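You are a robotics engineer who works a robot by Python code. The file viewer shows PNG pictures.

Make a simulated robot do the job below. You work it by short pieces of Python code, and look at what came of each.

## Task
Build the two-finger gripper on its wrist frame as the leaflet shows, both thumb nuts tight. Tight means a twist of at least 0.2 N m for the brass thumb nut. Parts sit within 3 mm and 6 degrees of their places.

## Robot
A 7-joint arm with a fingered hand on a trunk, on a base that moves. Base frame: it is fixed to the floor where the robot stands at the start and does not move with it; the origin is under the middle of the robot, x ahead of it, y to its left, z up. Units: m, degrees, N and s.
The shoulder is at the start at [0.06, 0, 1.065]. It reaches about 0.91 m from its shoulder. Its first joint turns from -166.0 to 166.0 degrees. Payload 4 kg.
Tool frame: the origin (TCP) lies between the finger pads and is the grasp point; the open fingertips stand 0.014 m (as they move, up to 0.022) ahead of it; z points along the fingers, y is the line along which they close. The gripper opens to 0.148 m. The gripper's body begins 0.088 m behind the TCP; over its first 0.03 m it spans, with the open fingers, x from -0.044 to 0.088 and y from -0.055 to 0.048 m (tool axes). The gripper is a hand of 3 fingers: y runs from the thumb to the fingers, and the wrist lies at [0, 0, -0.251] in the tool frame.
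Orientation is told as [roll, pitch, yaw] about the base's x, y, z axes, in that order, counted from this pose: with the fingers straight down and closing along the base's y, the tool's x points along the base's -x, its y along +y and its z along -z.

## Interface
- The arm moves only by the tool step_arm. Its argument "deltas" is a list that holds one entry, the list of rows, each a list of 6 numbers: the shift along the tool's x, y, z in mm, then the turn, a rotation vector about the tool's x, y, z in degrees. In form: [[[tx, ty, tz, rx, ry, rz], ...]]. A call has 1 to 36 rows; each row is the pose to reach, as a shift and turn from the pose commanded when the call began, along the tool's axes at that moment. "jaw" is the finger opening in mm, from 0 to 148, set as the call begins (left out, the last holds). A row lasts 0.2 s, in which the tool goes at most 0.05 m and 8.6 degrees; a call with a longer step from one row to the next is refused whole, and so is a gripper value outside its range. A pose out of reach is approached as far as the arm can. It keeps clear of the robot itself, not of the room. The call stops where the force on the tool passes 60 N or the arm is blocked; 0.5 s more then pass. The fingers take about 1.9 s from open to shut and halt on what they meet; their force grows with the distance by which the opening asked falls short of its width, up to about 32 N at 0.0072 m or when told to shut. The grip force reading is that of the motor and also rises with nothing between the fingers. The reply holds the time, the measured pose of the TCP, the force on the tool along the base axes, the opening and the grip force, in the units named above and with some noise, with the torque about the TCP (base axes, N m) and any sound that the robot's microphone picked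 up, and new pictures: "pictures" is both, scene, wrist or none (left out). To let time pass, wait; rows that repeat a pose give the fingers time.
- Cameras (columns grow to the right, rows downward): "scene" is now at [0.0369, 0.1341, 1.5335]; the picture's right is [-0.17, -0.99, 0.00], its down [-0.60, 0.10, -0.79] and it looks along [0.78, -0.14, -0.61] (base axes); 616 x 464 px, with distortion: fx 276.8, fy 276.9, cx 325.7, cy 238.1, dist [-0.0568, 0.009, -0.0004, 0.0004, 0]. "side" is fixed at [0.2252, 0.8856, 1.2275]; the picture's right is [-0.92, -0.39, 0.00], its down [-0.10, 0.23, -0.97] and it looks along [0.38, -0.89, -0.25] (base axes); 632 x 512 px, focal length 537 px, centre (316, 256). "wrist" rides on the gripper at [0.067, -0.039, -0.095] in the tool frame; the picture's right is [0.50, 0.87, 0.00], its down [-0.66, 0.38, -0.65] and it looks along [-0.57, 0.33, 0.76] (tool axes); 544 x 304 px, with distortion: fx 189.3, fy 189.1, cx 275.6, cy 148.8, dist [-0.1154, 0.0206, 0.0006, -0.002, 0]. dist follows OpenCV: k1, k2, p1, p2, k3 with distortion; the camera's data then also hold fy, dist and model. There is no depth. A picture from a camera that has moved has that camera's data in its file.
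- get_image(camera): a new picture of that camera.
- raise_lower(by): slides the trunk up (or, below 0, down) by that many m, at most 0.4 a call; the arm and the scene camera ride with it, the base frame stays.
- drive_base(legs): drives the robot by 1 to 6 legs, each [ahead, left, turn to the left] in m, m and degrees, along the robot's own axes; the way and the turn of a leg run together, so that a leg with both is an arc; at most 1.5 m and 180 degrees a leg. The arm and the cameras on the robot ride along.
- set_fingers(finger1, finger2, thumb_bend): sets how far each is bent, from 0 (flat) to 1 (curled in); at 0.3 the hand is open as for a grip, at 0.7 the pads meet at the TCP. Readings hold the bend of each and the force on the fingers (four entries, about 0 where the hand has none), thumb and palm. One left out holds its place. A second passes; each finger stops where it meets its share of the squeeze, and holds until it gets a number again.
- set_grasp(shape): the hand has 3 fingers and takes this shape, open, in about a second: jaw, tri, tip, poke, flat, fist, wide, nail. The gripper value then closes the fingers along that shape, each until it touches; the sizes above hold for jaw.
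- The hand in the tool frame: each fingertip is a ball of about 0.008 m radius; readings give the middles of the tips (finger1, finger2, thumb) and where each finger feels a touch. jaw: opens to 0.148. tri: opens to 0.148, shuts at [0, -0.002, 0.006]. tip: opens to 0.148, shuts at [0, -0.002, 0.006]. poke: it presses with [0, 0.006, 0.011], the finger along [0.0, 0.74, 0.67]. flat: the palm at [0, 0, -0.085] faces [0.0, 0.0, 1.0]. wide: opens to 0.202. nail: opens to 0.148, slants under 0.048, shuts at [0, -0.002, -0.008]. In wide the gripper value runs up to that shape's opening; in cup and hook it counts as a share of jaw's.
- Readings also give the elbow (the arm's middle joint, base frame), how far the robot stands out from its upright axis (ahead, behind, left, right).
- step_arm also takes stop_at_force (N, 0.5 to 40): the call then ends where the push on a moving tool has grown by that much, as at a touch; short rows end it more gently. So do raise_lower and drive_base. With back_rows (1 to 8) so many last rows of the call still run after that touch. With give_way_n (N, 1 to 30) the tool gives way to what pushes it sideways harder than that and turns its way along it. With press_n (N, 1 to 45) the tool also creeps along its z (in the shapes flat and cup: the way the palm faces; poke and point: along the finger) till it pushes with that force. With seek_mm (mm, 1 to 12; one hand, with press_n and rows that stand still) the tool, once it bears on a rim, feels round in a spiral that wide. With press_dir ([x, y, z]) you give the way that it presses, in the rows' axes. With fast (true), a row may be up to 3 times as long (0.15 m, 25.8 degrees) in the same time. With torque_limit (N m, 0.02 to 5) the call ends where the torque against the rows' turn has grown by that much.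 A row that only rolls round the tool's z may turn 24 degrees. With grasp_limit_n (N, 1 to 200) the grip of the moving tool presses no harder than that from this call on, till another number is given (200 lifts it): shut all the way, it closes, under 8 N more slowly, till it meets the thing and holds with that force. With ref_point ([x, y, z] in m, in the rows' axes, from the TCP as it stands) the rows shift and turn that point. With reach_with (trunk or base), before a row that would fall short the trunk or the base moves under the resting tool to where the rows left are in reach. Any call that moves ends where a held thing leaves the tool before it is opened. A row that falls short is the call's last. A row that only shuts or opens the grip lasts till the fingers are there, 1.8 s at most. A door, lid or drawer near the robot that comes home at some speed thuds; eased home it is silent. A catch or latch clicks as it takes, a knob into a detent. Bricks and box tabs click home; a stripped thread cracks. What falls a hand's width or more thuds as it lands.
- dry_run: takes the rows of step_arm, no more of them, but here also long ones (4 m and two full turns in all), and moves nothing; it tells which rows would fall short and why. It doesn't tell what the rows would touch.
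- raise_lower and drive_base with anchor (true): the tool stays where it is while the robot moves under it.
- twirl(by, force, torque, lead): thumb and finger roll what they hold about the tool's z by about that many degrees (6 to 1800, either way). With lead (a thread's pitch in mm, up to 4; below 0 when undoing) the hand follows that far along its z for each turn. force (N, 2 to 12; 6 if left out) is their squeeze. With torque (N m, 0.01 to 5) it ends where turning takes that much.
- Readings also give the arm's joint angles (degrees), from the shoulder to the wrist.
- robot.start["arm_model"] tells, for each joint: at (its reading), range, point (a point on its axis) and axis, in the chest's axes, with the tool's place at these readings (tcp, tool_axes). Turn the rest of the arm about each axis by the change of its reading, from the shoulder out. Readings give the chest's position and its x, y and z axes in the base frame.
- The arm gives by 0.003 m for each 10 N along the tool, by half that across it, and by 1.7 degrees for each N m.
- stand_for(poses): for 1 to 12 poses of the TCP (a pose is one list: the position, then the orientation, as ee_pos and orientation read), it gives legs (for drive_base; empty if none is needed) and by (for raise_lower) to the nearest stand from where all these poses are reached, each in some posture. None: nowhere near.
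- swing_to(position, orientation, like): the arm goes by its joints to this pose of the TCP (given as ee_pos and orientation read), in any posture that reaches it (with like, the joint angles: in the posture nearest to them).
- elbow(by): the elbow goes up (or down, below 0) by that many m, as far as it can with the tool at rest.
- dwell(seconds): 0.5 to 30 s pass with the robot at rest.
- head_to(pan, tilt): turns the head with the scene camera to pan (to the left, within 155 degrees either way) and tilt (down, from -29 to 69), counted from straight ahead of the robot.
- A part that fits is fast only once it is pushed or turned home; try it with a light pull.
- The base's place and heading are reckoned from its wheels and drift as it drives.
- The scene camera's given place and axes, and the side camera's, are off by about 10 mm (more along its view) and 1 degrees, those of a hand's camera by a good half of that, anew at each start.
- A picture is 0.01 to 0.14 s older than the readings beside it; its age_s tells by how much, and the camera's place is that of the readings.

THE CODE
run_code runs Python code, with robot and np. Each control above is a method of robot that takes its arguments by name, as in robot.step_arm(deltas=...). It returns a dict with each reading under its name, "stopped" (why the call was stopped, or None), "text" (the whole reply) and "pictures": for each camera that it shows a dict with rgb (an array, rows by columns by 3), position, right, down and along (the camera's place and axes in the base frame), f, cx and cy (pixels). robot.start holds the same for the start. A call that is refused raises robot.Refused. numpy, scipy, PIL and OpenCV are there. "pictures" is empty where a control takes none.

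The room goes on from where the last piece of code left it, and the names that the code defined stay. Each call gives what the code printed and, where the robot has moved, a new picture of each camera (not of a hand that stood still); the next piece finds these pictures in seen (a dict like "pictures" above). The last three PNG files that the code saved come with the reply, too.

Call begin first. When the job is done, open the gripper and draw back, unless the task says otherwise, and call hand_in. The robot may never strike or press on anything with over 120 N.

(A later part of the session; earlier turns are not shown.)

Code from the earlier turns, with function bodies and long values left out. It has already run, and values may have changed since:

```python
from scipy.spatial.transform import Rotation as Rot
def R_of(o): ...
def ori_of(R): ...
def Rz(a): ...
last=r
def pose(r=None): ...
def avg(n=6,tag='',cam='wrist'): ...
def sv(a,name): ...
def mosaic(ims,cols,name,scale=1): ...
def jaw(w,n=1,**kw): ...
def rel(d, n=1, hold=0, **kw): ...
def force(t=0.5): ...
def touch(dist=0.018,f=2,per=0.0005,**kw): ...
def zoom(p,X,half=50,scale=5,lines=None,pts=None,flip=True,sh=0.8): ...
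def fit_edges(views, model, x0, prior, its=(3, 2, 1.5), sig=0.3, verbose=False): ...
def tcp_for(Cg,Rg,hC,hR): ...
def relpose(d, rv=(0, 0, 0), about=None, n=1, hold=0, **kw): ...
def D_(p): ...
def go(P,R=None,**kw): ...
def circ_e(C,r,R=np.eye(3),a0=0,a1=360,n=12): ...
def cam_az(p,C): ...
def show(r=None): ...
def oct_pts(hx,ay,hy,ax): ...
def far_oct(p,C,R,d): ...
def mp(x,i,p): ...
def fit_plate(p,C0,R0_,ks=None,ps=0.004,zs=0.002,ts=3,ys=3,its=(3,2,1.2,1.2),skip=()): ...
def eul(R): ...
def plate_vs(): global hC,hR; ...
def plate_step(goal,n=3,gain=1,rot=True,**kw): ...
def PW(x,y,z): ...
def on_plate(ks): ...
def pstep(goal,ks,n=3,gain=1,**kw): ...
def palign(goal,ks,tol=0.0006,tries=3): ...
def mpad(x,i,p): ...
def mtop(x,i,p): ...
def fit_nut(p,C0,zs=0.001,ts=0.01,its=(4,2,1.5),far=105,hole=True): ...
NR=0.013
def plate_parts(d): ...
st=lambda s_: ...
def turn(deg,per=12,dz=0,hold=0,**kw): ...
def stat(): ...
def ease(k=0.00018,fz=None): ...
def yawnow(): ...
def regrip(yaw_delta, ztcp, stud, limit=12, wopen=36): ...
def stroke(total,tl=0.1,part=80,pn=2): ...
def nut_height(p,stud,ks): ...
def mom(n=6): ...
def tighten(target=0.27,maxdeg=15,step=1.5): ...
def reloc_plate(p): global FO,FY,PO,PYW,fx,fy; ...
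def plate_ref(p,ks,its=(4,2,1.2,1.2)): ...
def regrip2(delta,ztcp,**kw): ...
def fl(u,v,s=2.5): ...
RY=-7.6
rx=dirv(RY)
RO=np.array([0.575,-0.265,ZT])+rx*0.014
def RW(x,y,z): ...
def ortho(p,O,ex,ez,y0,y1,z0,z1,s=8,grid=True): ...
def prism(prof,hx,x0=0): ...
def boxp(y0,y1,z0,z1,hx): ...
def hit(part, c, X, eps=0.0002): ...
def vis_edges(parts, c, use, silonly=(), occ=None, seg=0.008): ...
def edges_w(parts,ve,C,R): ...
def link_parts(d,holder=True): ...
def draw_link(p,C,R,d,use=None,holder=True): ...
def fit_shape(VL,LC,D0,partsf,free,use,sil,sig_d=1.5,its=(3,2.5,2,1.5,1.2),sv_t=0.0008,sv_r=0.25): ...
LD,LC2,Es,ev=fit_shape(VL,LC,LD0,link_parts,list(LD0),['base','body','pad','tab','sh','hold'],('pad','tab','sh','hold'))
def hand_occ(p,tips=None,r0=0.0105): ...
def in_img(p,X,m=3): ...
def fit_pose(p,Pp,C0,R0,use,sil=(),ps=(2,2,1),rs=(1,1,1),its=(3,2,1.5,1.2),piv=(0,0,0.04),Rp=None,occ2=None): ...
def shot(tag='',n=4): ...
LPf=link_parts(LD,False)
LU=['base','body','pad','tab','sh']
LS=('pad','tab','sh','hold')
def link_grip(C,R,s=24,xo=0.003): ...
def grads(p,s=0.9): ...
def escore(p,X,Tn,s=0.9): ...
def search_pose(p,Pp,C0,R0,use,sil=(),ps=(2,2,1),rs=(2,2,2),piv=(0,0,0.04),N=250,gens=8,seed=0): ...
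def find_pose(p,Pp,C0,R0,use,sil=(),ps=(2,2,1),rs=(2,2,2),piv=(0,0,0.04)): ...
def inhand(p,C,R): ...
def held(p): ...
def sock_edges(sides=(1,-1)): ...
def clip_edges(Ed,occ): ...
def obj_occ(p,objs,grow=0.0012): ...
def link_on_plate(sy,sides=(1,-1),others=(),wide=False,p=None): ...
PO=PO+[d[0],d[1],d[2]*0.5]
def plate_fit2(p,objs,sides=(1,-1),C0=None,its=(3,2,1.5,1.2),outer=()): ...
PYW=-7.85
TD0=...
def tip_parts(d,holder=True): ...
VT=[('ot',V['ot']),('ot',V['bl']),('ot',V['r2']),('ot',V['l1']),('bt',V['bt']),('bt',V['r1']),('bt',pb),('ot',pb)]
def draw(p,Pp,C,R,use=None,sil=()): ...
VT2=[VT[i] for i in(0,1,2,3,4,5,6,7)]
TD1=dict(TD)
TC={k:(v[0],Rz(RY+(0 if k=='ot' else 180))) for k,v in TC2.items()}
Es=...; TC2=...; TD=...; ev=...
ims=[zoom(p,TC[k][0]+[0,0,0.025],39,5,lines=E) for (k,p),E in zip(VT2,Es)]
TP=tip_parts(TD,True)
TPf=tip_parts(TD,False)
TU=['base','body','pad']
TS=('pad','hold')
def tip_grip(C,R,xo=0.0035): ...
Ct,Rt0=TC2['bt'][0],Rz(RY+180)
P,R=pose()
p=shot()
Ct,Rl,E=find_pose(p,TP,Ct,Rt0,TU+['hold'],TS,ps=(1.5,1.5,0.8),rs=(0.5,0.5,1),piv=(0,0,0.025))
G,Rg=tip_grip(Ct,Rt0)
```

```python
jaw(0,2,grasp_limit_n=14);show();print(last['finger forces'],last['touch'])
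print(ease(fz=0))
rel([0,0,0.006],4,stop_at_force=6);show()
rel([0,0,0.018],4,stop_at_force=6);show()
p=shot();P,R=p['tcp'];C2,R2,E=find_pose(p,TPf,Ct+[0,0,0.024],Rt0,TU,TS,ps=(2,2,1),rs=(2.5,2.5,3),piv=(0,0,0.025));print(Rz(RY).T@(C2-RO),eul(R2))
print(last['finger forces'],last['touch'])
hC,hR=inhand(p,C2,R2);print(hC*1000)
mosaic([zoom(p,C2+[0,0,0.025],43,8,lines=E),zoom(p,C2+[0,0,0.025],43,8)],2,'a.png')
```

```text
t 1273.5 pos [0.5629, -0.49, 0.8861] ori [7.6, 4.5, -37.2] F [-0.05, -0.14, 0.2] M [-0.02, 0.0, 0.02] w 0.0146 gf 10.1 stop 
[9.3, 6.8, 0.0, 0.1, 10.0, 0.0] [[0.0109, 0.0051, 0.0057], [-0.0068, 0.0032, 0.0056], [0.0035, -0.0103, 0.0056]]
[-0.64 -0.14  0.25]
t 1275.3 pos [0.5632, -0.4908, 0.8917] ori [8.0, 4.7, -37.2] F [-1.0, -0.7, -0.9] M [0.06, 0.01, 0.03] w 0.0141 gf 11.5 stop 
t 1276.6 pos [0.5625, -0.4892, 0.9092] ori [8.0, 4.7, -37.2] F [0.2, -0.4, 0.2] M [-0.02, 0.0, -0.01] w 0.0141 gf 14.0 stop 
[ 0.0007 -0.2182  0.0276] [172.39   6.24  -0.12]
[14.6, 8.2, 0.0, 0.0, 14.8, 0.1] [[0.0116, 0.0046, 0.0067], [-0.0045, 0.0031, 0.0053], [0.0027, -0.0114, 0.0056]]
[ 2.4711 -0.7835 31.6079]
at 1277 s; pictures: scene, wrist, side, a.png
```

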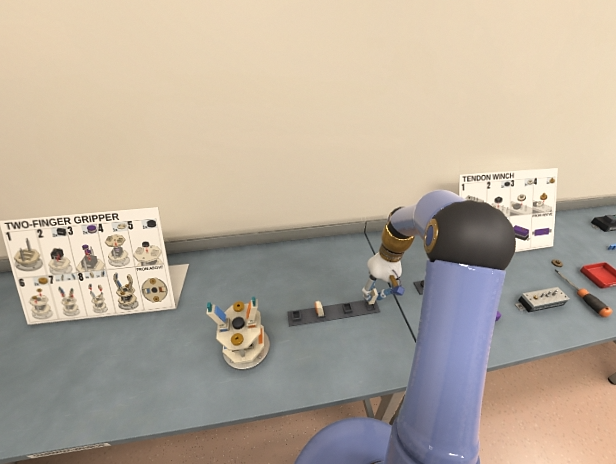

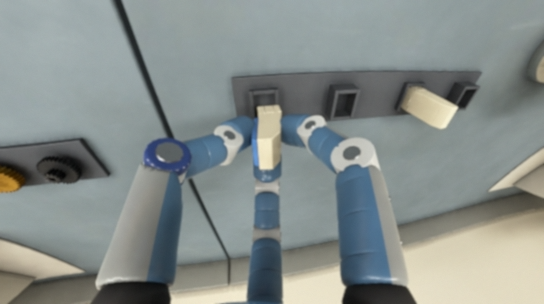

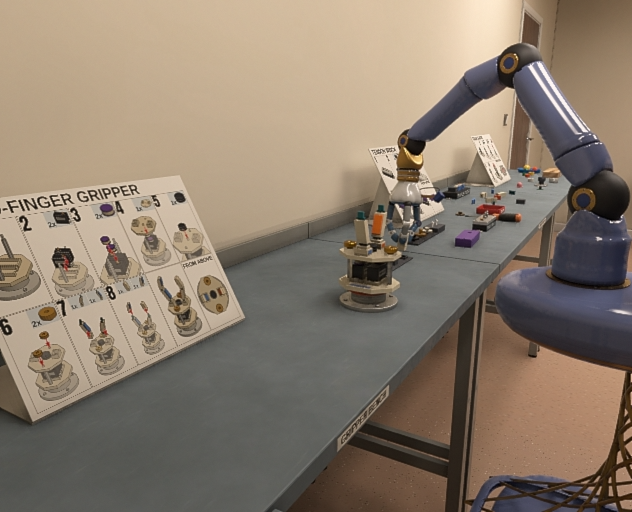

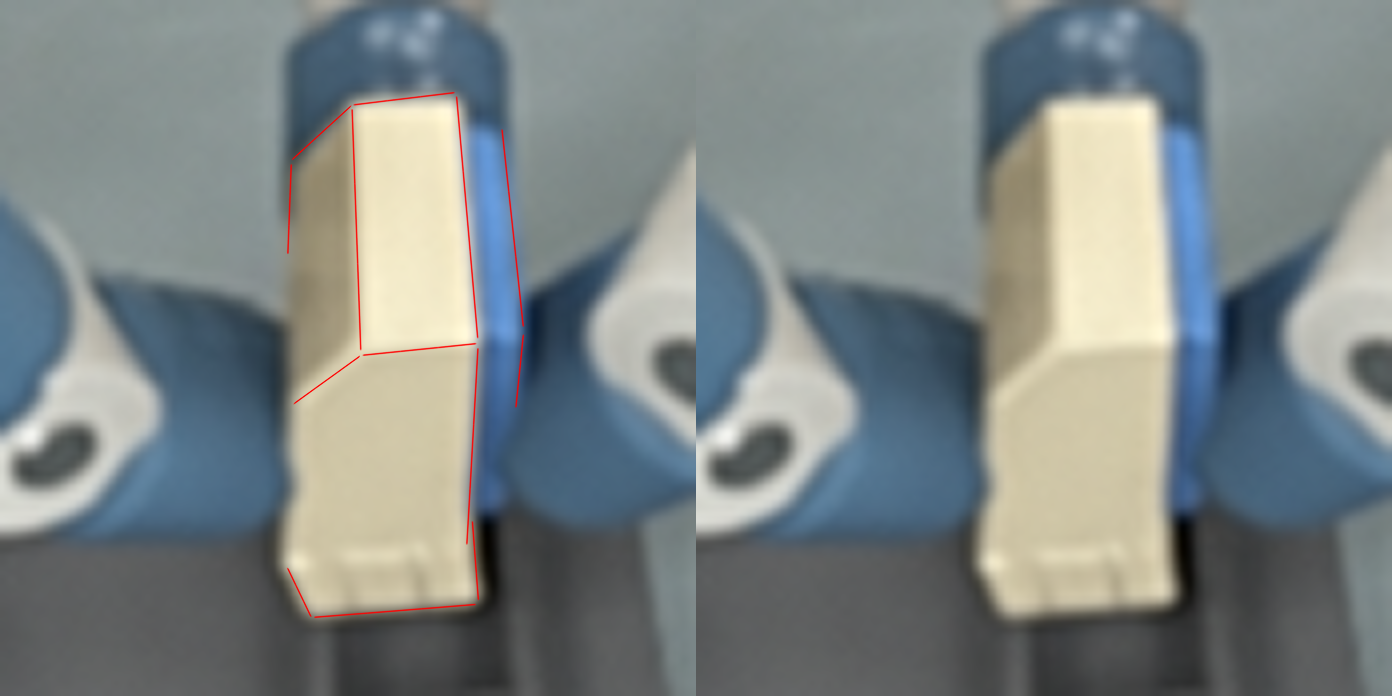

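```python
C3,R3,E3=fit_pose(p,TPf,C2,R2,['body','pad'],TS,ps=(3,3,3),rs=(8,8,8),its=(1.5,1.2),piv=(0,0,0.035));print('no base',eul(R3),inhand(p,C3,R3)[0]*1000)
rel([0,0,0.21],8)
p=shot();C2,R2,E=find_pose(p,TPf,*held(p),TU,TS,ps=(0.7,0.7,0.5),rs=(1.5,1.5,1.5),piv=(0,0,0.025));h2,r2=inhand(p,C2,R2);print(h2*1000,eul(hR.T@r2),eul(R2))
hC,hR=h2,r2
TY=0.0321+LD['ty']/1000
P_,R_=tcp_for(PW(0,TY,0.12),Rz(PYW+180),hC,hR);print(P_,pose()[0]);go(P_,R_);show();print(last['elbow'],last['joint angles'],last['finger forces'])
p=shot();C2,R2,E=find_pose(p,TPf,*held(p),TU,TS,ps=(0.7,0.7,0.5),rs=(1.5,1.5,1.5),piv=(0,0,0.025));h2,r2=inhand(p,C2,R2);print(h2*1000,eul(hR.T@r2),eul(R2))
BLc=(PW(0,0.0321,0.0005),Rz(PYW));OLc=(PW(0,-0.0321,0.0005),Rz(PYW+180))
sv(zoom(p,C2,90,4,lines=E+draw(p,LPf,*BLc,LU[1:],LS)+draw(p,LPf,*OLc,LU[1:],LS)),'a.png')
ps_=D_(avg(8,cam='side'))
off=np.array([0,0,0.005])
mosaic([zoom(ps_,C2,35,10,lines=draw(ps_,TPf,C2+off,R2)+draw(ps_,LPf,BLc[0]+off,BLc[1],LU[1:],LS)),zoom(ps_,C2,35,10)],2,'b.png')
```

```text
no base [172.57   4.92  -0.14] [ 3.6614 -1.4086 31.4642]
[ 2.554  -0.8189 31.748 ] [-0.19  0.22 -0.03] [172.02   6.72  -0.02]
[ 0.548  -0.0779  1.11  ] [ 0.5631 -0.4914  1.1212]
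t 1282.0 pos [0.5435, -0.0726, 1.1111] ori [4.3, 10.1, -37.7] F [-0.6, -0.7, -0.6] M [0.02, 0.01, 0.03] w 0.0147 gf 14.3 stop 
[0.2879, -0.2797, 1.3612] [-16.5, 24.4, 24.5, 74.4, 1.1, 82.9, -21.4] [16.2, 5.3, 0.1, 0.0, 16.7, 0.0]
[ 2.8364 -1.4424 31.8495] [ 0.77 -1.09  0.83] [172.97  -1.14   1.18]
at 1282 s; pictures: scene, wrist, side, a.png, b.png
```

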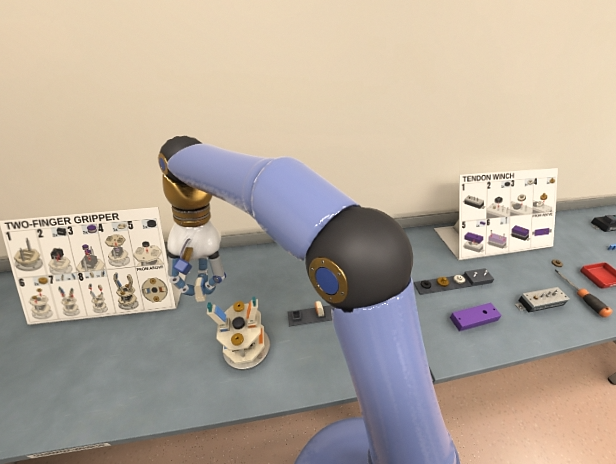

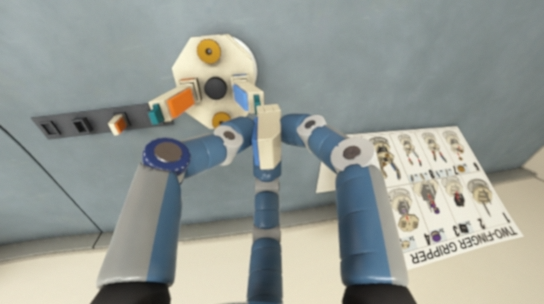

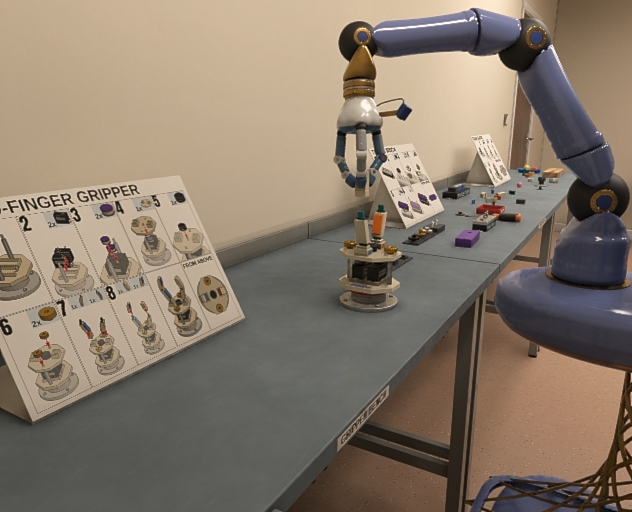

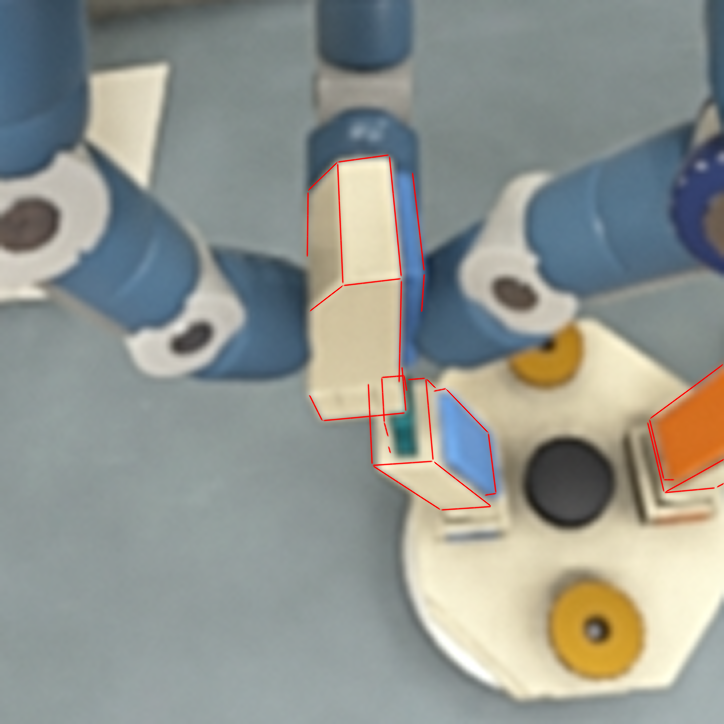

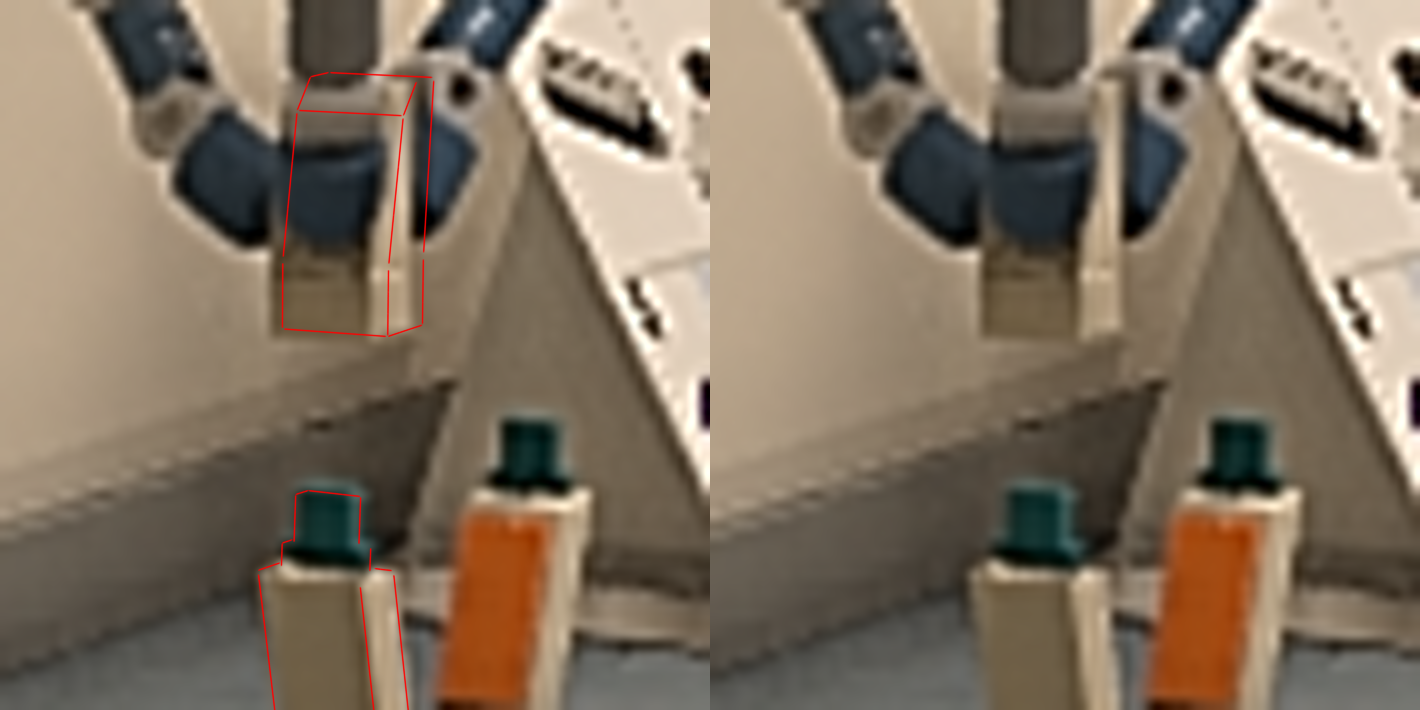

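```python
SOFF=np.array([0,0,0.005])
def asm_objs(Cp,Rp,extra=()):
    o=[(LPf,Cp+Rp@[0,0.0321,0.0005],Rp),(LPf,Cp+Rp@[0,-0.0321,0.0005],Rp@Rz(180))]
    return o+[(Pp,Cp+Rp@c,Rp@r) for Pp,c,r in extra]
def joint_fit(pw,ps,C0,R0,extra=(),tp=(0.7,0.7,0.7),tr=(3,1.5,1.5),its=(2.5,2,1.5,1.2,1.2),A0=None,ws=1):
    A0=PO if A0 is None else A0;piv=np.array([0,0,0.025]);views=[pw]+([ps] if ps is not None else [])
    if ps is not None: ps['tcp']=pw['tcp'];ps['tips']=pw['tips']
    Rq=Rz(PYW)
    def un(x,i):
        o=SOFF+x[10]/1000*views[1]['right']+x[11]/1000*views[1]['down'] if i==1 else 0
        R=Rot.from_rotvec(Rq@x[[4,3,5]],degrees=True).as_matrix()@R0
        return A0+Rq@x[6:9]/1000+o,Rz(PYW+x[9]),C0+R0@piv+Rq@x[:3]/1000-R@piv+o,R
    x=np.zeros(12)
    for rng in its:
        VE=[]
        for i,p in enumerate(views):
            Cp,Rp,C,R=un(x,i);objs=asm_objs(Cp,Rp,extra)+[(TPf,C,R)];ho=hand_occ(p,p['tips']);ve=[]
            for j,(Pp,c,r) in enumerate(objs):
                oo=obj_occ(p,objs[:j]+objs[j+1:],0.0012 if i==0 else 0.002)
                oc=lambda X:(lambda W:ho(W)|oo(W)|~in_img(p,W))(c+X@r.T)
                use,sil=(LU[1:],LS) if Pp is LPf else (TU,TS)
                ve.append(vis_edges(Pp,r.T@(p['position']-c),use,sil,oc))
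            Ed=[]
            if i==0:
                oo=obj_occ(p,objs);N0=np.array([-0.045,0,0.0138]);az=cam_az(p,Cp+Rp@N0)-PYW;P0=np.array([0,0,0.0118]);a2=cam_az(p,Cp+Rp@P0)-PYW
                Ed=circ_e(N0,NR,np.eye(3),az+180-85,az+180+85,8)+circ_e(P0,0.0139,np.eye(3),a2+180-85,a2+180+85,8)+circ_e(P0*0,0.0139,np.eye(3),a2-80,a2+80,8)
                Ed=clip_edges(Ed,lambda X:(lambda W:ho(W)|oo(W)|~in_img(p,W))(Cp+X@Rp.T))
            VE.append((ve,Ed))
        def model(x,i,p):
            Cp,Rp,C,R=un(x,i);objs=asm_objs(Cp,Rp,extra)+[(TPf,C,R)];E=[]
            for (Pp,c,r),ve in zip(objs,VE[i][0]): E+=edges_w(Pp,ve,c,r)
            return E+[(Cp+Rp@a,Cp+Rp@b) for a,b in VE[i][1]]
        x=fit_edges(views,model,x,lambda x:np.r_[x[:3]/tp,x[3:6]/tr,x[6:9]/1.5,x[9]/0.4,x[10:]/3],its=(rng,))
    return un(x,0)+([model(x,i,p) for i,p in enumerate(views)],x)
def tip_rel(sy,Cp,Rp,C,R,p):
    r_=Rp.T@(C-Cp)-[0,sy*TY,0.0005+LD['tz']/1000];e=eul((Rp@Rz(180 if sy>0 else 0)).T@R)
    print('tip-tab',np.round(r_*1000,2),'ypr',e,'plate off',np.round(Rz(PYW).T@(Cp-PO)*1000,1),round(eul(Rp)[0],2),'hand',np.round(inhand(p,C,R)[0]*1000,1));return r_
Cp,Rp,C,R,Es,x=joint_fit(p,None,C2,R2);tip_rel(1,Cp,Rp,C,R,p)
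Cp,Rp,C,R,Es,x=joint_fit(p,ps_,C2,R2);tip_rel(1,Cp,Rp,C,R,p);print(np.round(x,2))
mosaic([zoom(p,C,88,4,lines=Es[0]),zoom(ps_,C,35,10,lines=Es[1])[:708,:708]],2,'a.png')
```

```text
tip-tab [-5.13  5.54 34.53] ypr [ 0.57 -1.15  1.17] plate off [-0.3 -1.5 -1.1] -7.56 hand [ 2.8 -1.4 32. ]
tip-tab [-4.06  5.89 31.72] ypr [ 1.29 -3.5   0.82] plate off [-0.4 -1.5 -0.9] -7.46 hand [ 1.7 -0.9 34.5]
[ 1.96  0.25 -2.77  2.37  0.31  0.85 -0.43 -1.47 -0.91  0.39 -0.86 -1.27]
at 1282 s; pictures: a.png
```

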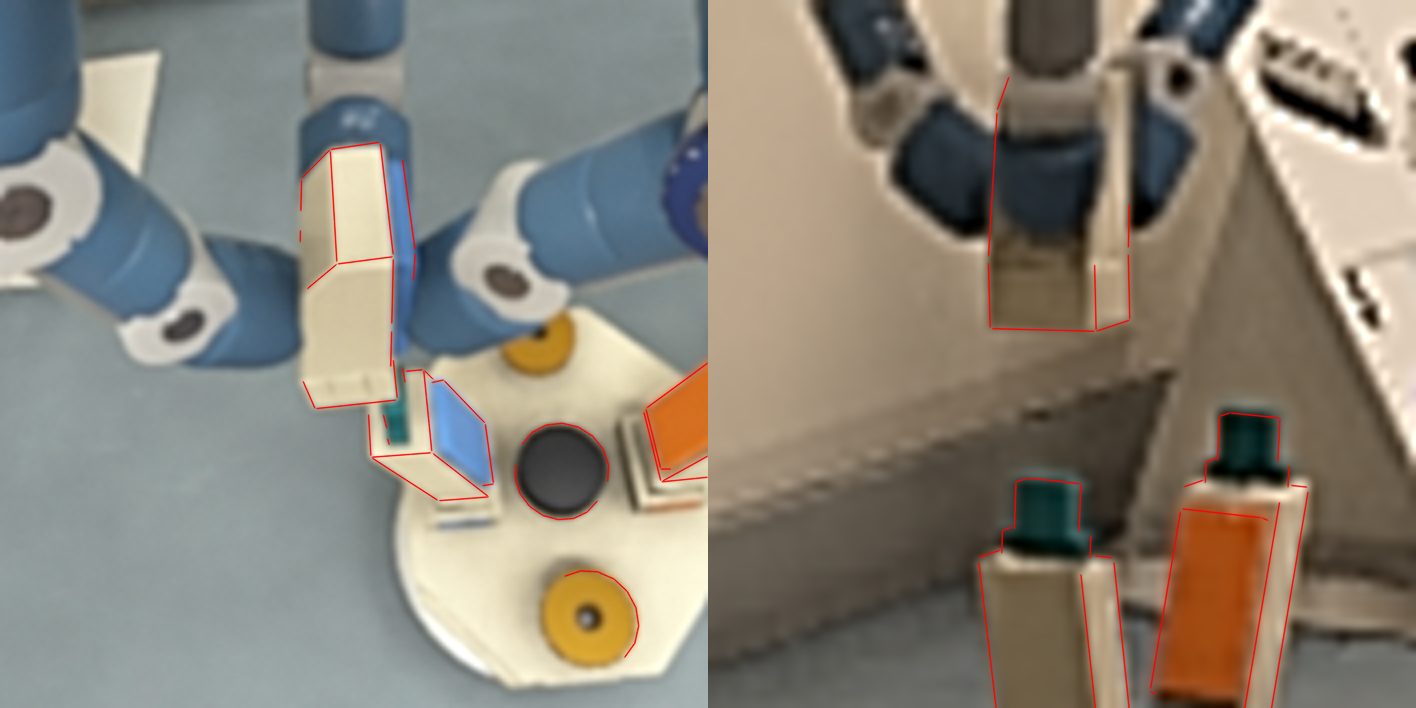

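```python
hC,hR=inhand(p,C,R)
def tip_meas(sy,extra=(),upd_=0.6,side=True):
    global hC,hR
    p=shot();ps=D_(avg(8,cam='side')) if side else None
    Cp,Rp,C,R,Es,x=joint_fit(p,ps,*held(p),extra=extra);r_=tip_rel(sy,Cp,Rp,C,R,p)
    h2,r2=inhand(p,C,R);hC=hC+upd_*(h2-hC);hR=hR@Rot.from_rotvec(upd_*Rot.from_matrix(hR.T@r2).as_rotvec()).as_matrix()
    ims=[zoom(p,C,58,6,lines=Es[0])[:700,:700]]+([zoom(ps,C,35,10,lines=Es[1])[:700,:700]] if side else [])
    return p,ps,r_,Cp,Rp,C,R,ims
r_=tip_rel(1,Cp,Rp,C,R,p)
Q=Rot.from_matrix(Rp@Rz(180)@R.T).as_rotvec(degrees=True)
relpose(Rp@(np.array([0,0,0.012])-r_),Q,about=C,n=5,stop_at_force=3)
p,ps,r_,Cp,Rp,C,R,ims=tip_meas(1)
mosaic(ims,2,'a.png')
```

```text
tip-tab [-4.06  5.89 31.72] ypr [ 1.29 -3.5   0.82] plate off [-0.4 -1.5 -0.9] -7.46 hand [ 1.7 -0.9 34.5]
tip-tab [ 2.43 -3.27 10.  ] ypr [-0.43 -0.01 -0.61] plate off [ 0.2 -0.7 -0.3] -7.48 hand [ 1.7 -0.8 34.7]
at 1284 s; pictures: scene, wrist, side, a.png
```

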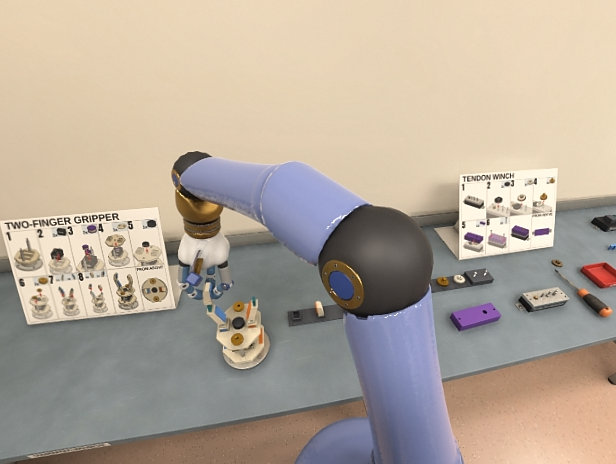

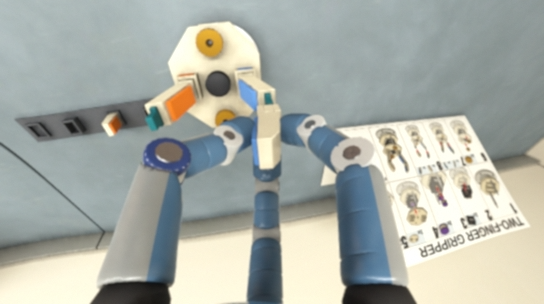

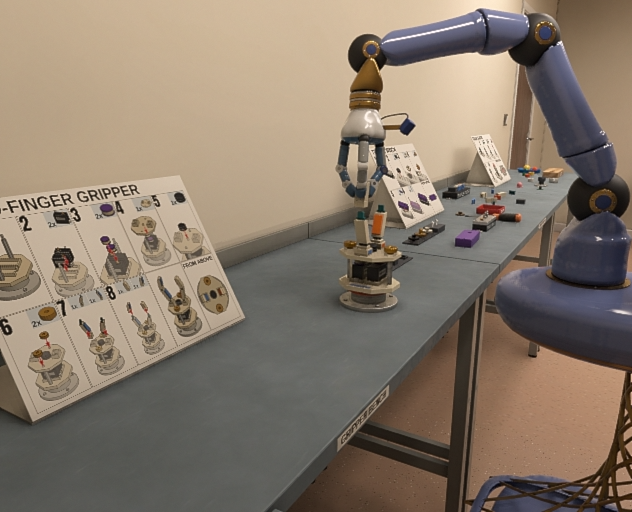

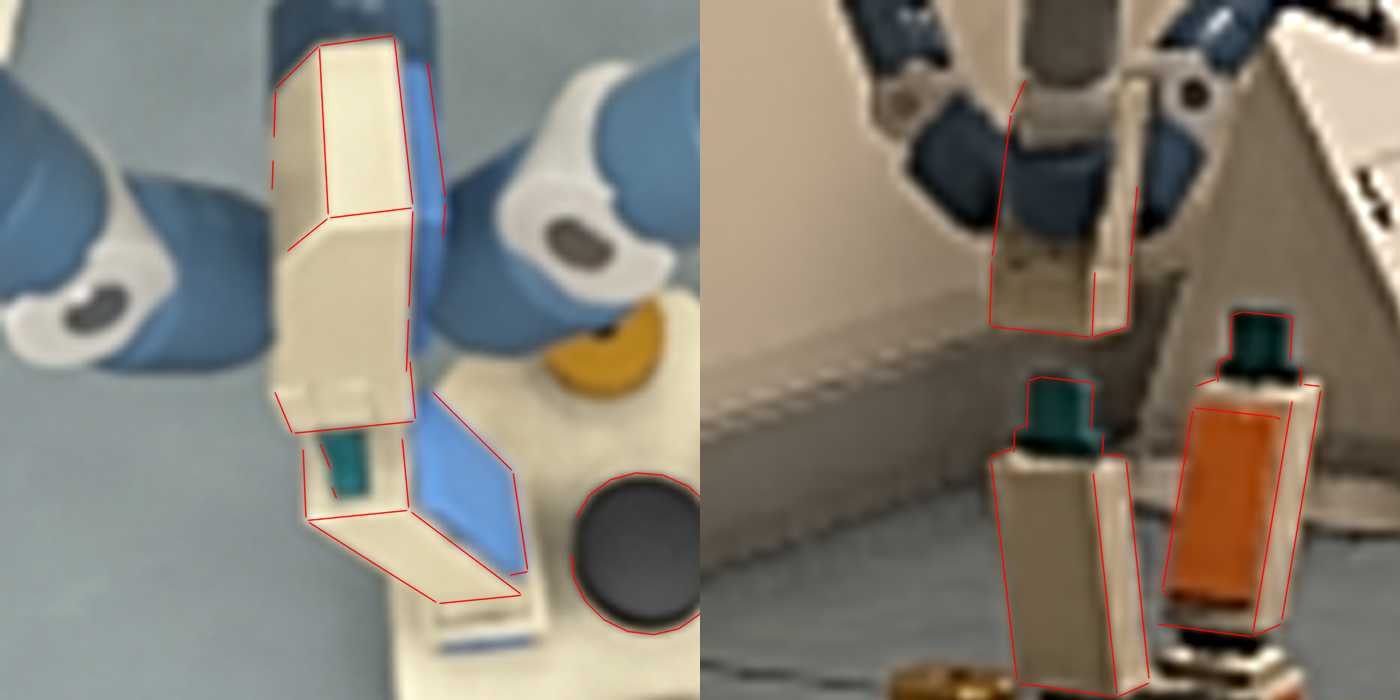

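```python
Q=Rot.from_matrix(Rp@Rz(180)@R.T).as_rotvec(degrees=True)
relpose(Rp@(np.array([0,0,0.007])-r_),0.6*Q,about=C,n=3,hold=1,stop_at_force=3)
p,ps,r_,Cp,Rp,C,R,ims=tip_meas(1)
d=np.array([0,0,0.0025])-r_;d[:2]*=0.8
rel(Rp@d,4,hold=1,stop_at_force=1.5)
p,ps,r_,Cp,Rp,C,R,ims=tip_meas(1)
mosaic(ims,2,'a.png')
```

```text
tip-tab [0.21 0.31 7.59] ypr [-0.19  0.29 -1.15] plate off [-0.  -1.4 -0.1] -7.54 hand [ 1.7 -0.4 34.8]
tip-tab [-0.3  -1.25  2.58] ypr [-0.17  1.47 -0.38] plate off [ 1.6  0.9 -1.3] -7.55 hand [ 1.9 -1.  34.1]
at 1286 s; pictures: scene, wrist, side, a.png
```

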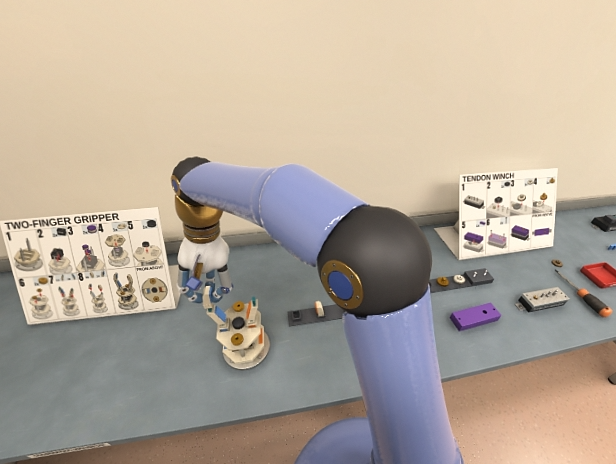

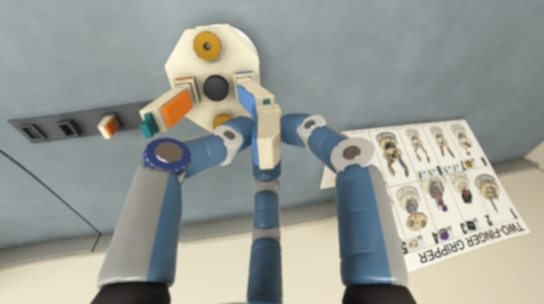

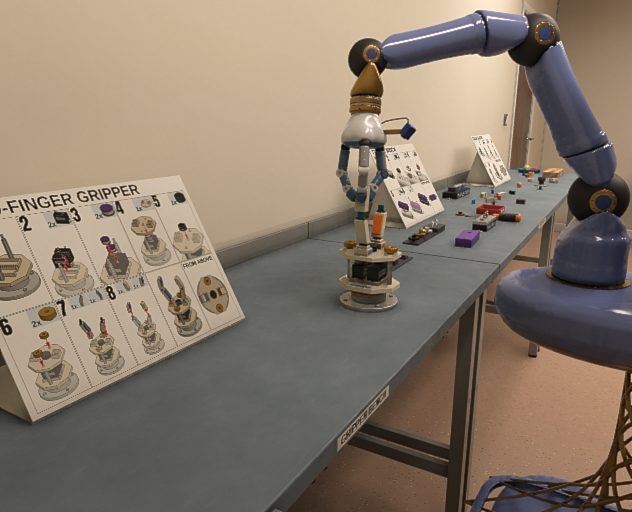

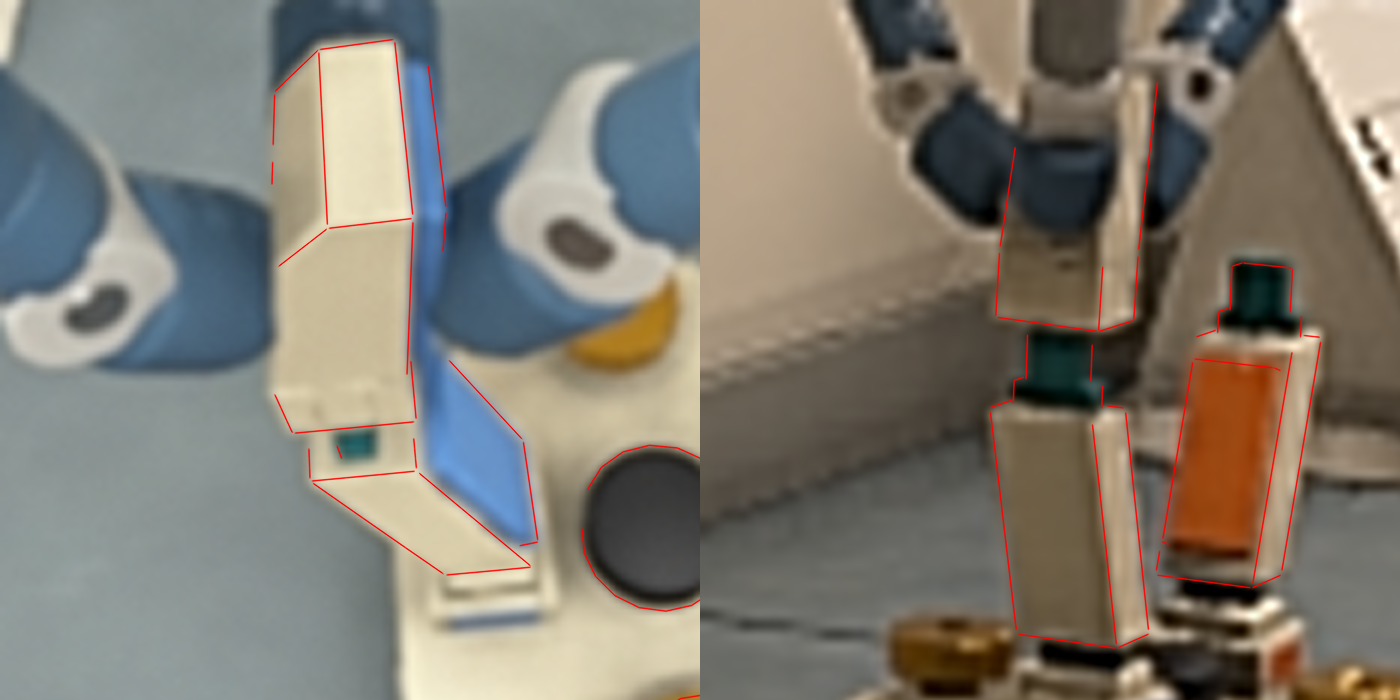

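```python
for k in range(3):
    d=-r_*0.8;d[2]=0
    rel(Rp@d,1,hold=1)
    p,ps,r_,Cp,Rp,C,R,ims=tip_meas(1)
    if np.linalg.norm(r_[:2])<0.0005: break
z0=pose()[0][2]
touch(0.007,1.8,per=0.0003);show();print('dz',pose()[0][2]-z0,force())
p,ps,r_,Cp,Rp,C,R,ims=tip_meas(1)
mosaic(ims,2,'a.png')
```

```text
tip-tab [0.17 0.77 2.98] ypr [-0.45  1.2  -1.04] plate off [ 0.3 -0.6 -0.6] -7.58 hand [ 2.  -0.6 34.3]
tip-tab [-0.   -0.34  2.65] ypr [-0.26  1.18 -0.85] plate off [ 0.3 -1.6 -0.5] -7.56 hand [ 2.  -0.7 34.3]
t 1291.7 pos [0.5456, -0.0788, 1.0774] ori [7.1, 7.7, -38.2] F [0.6, -0.3, 0.1] M [0.03, 0.0, -0.01] w 0.0138 gf 14.3 stop stopped in row 15: the force on the tool changed by as much as was ask
dz -0.0050000000000001155 [0.69 0.61 0.69]
tip-tab [-0.03  0.15 -1.35] ypr [-0.08  1.77 -1.74] plate off [ 0.5 -0.2 -1.4] -7.7 hand [ 1.9 -0.2 34.3]
at 1292 s; pictures: scene, wrist, side, a.png
```

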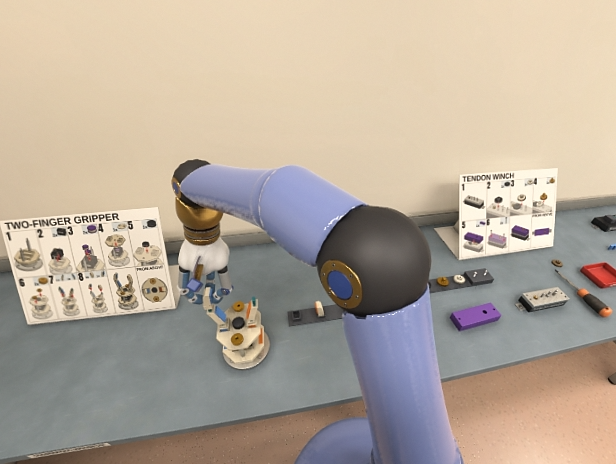

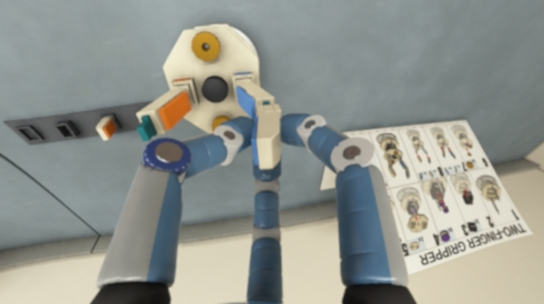

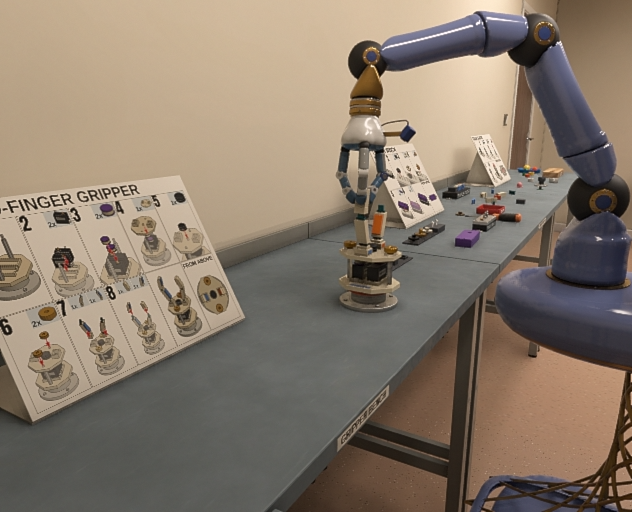

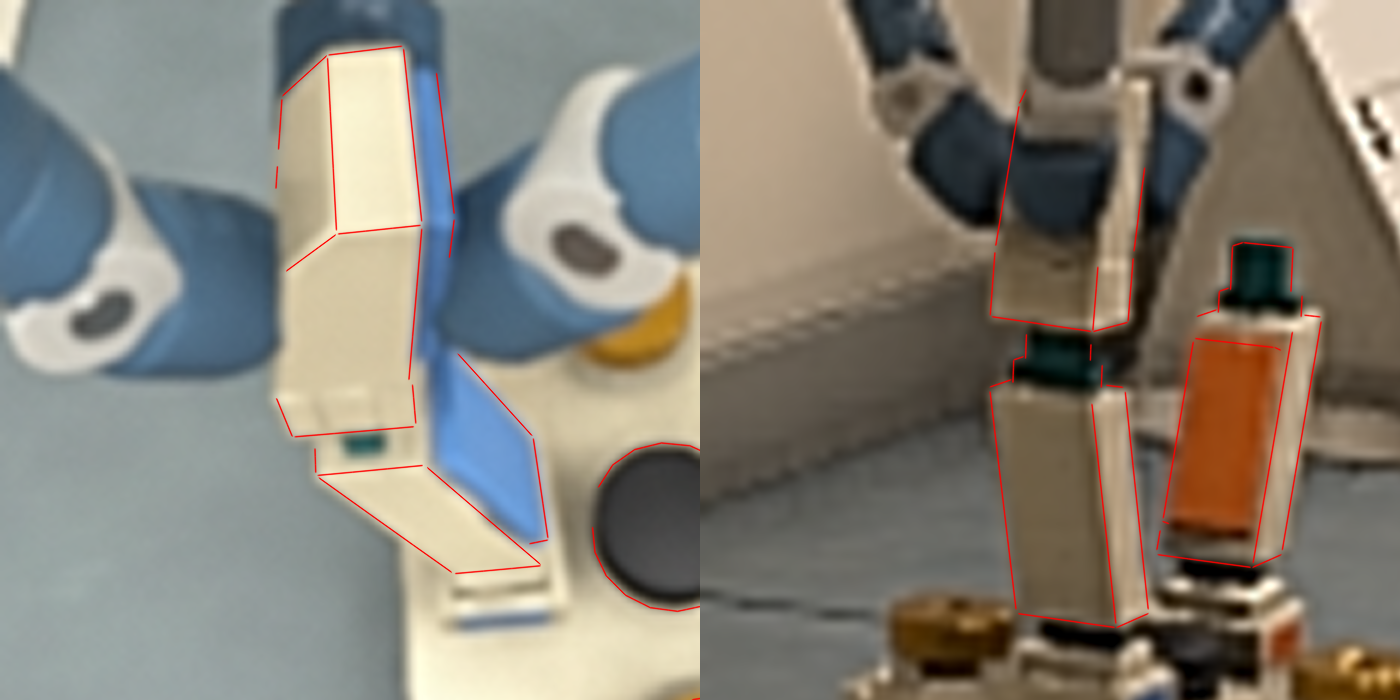

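```python
Q=Rot.from_matrix(Rp@Rz(180)@R.T).as_rotvec(degrees=True)
relpose(Rp@np.array([0.0002,0.0003,0]),0.6*Q,about=C,n=2,hold=1);print(force())
z0=pose()[0][2]
touch(0.005,3,per=0.0003);show();print('dz',pose()[0][2]-z0,force())
p,ps,r_,Cp,Rp,C,R,ims=tip_meas(1)
mosaic(ims,2,'a.png')
```

```text
[0.13 1.04 0.67]
t 1297.6 pos [0.5461, -0.0794, 1.0769] ori [5.5, 7.8, -38.4] F [0.2, 0.8, 1.2] M [0.04, 0.01, 0.01] w 0.0138 gf 14.1 stop stopped in row 16: the force on the tool changed by as much as was ask
dz -0.0030000000000001137 [0.62 0.9  0.93]
tip-tab [-0.04 -0.15 -3.32] ypr [ 0.01  0.81 -1.04] plate off [ 0.4 -1.3  0.1] -7.7 hand [ 2.2 -0.1 34.2]
at 1298 s; pictures: scene, wrist, side, a.png
```

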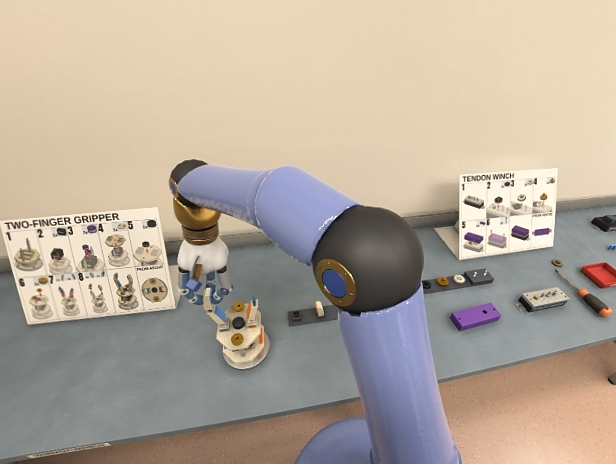

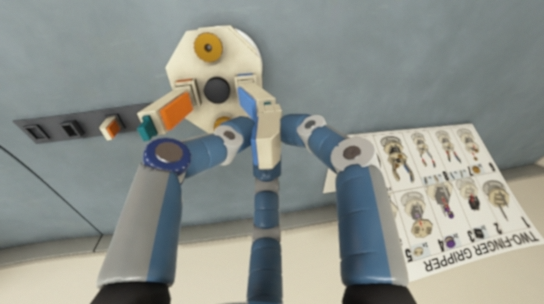

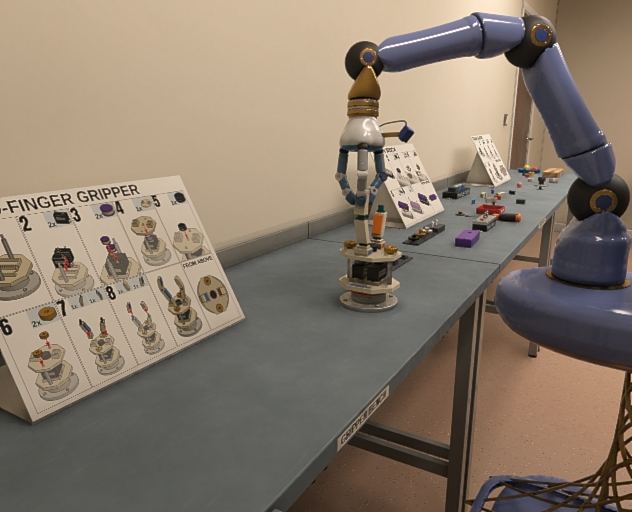

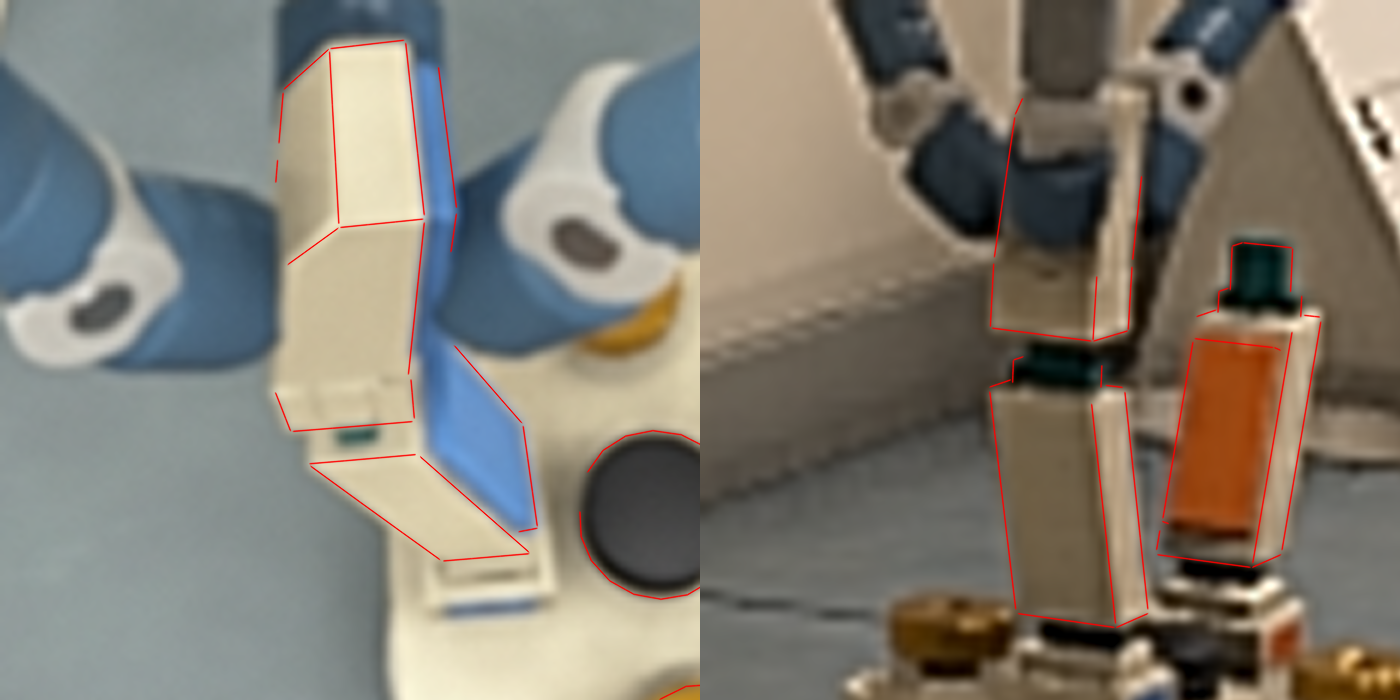

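```python
rel(Rp@np.array([0.0002,0.0006,0]),1,hold=1);print(force())
z0=pose()[0][2]
touch(0.009,5,per=0.0003);show();print('dz',pose()[0][2]-z0,force())
p,ps,r_,Cp,Rp,C,R,ims=tip_meas(1)
mosaic(ims,2,'a.png')
```

```text
[0.04 0.85 0.35]
t 1302.3 pos [0.5467, -0.0781, 1.0757] ori [5.5, 7.8, -38.4] F [0.2, -0.7, 2.1] M [0.04, 0.05, 0.0] w 0.0138 gf 13.5 stop stopped in row 11: the force on the tool changed by as much as was ask
dz -0.0011999999999998678 [-0.28 -0.46  1.61]
tip-tab [ 0.16  0.34 -4.5 ] ypr [-0.32 -0.49 -0.34] plate off [ 0.4 -0.4  0.1] -7.56 hand [ 2.4 -0.5 34.2]
at 1303 s; pictures: scene, wrist, side, a.png
```

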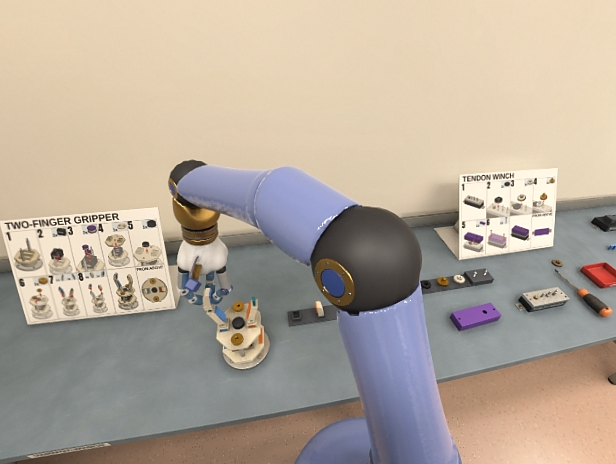

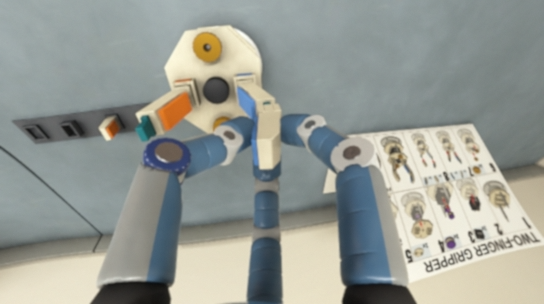

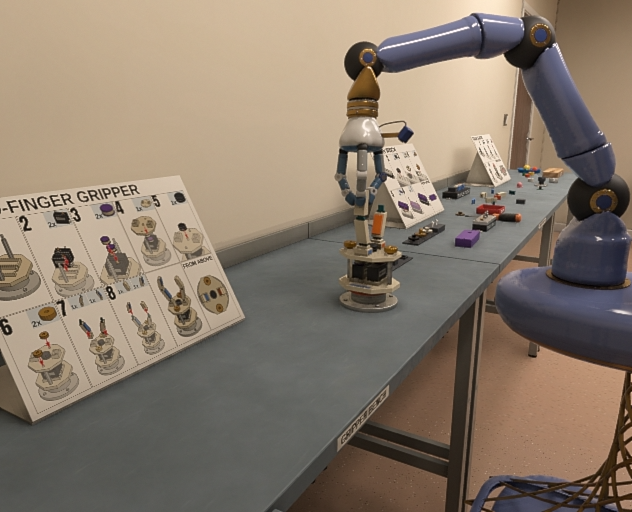

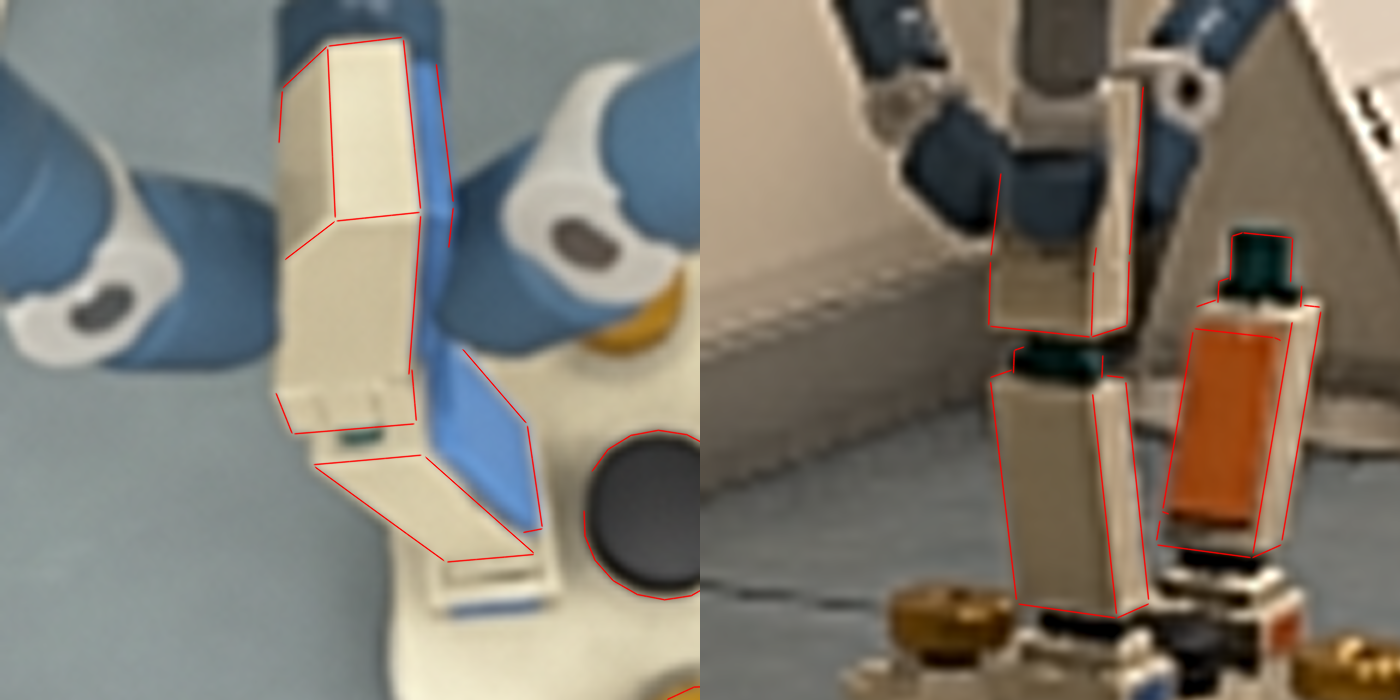

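```python
z0=pose()[0][2]
touch(0.008,9,per=0.0003);show();print('dz',pose()[0][2]-z0,force())
p,ps,r_,Cp,Rp,C,R,ims=tip_meas(1)
mosaic(ims,2,'a.png')
```

```text
!! 1308.7 heard: snap
t 1308.7 pos [0.5459, -0.0791, 1.0691] ori [5.7, 7.8, -38.4] F [0.9, 0.7, 7.1] M [0.04, 0.0, -0.01] w 0.0139 gf 13.5 stop 
dz -0.006600000000000161 [0.63 0.42 6.91]
tip-tab [-1.56 -0.23 -9.79] ypr [ 0.27 -2.89 -0.54] plate off [ 0.3 -0.9 -1.3] -7.64 hand [ 3.3 -1.2 34.3]
at 1309 s; pictures: scene, wrist, side, a.png
```

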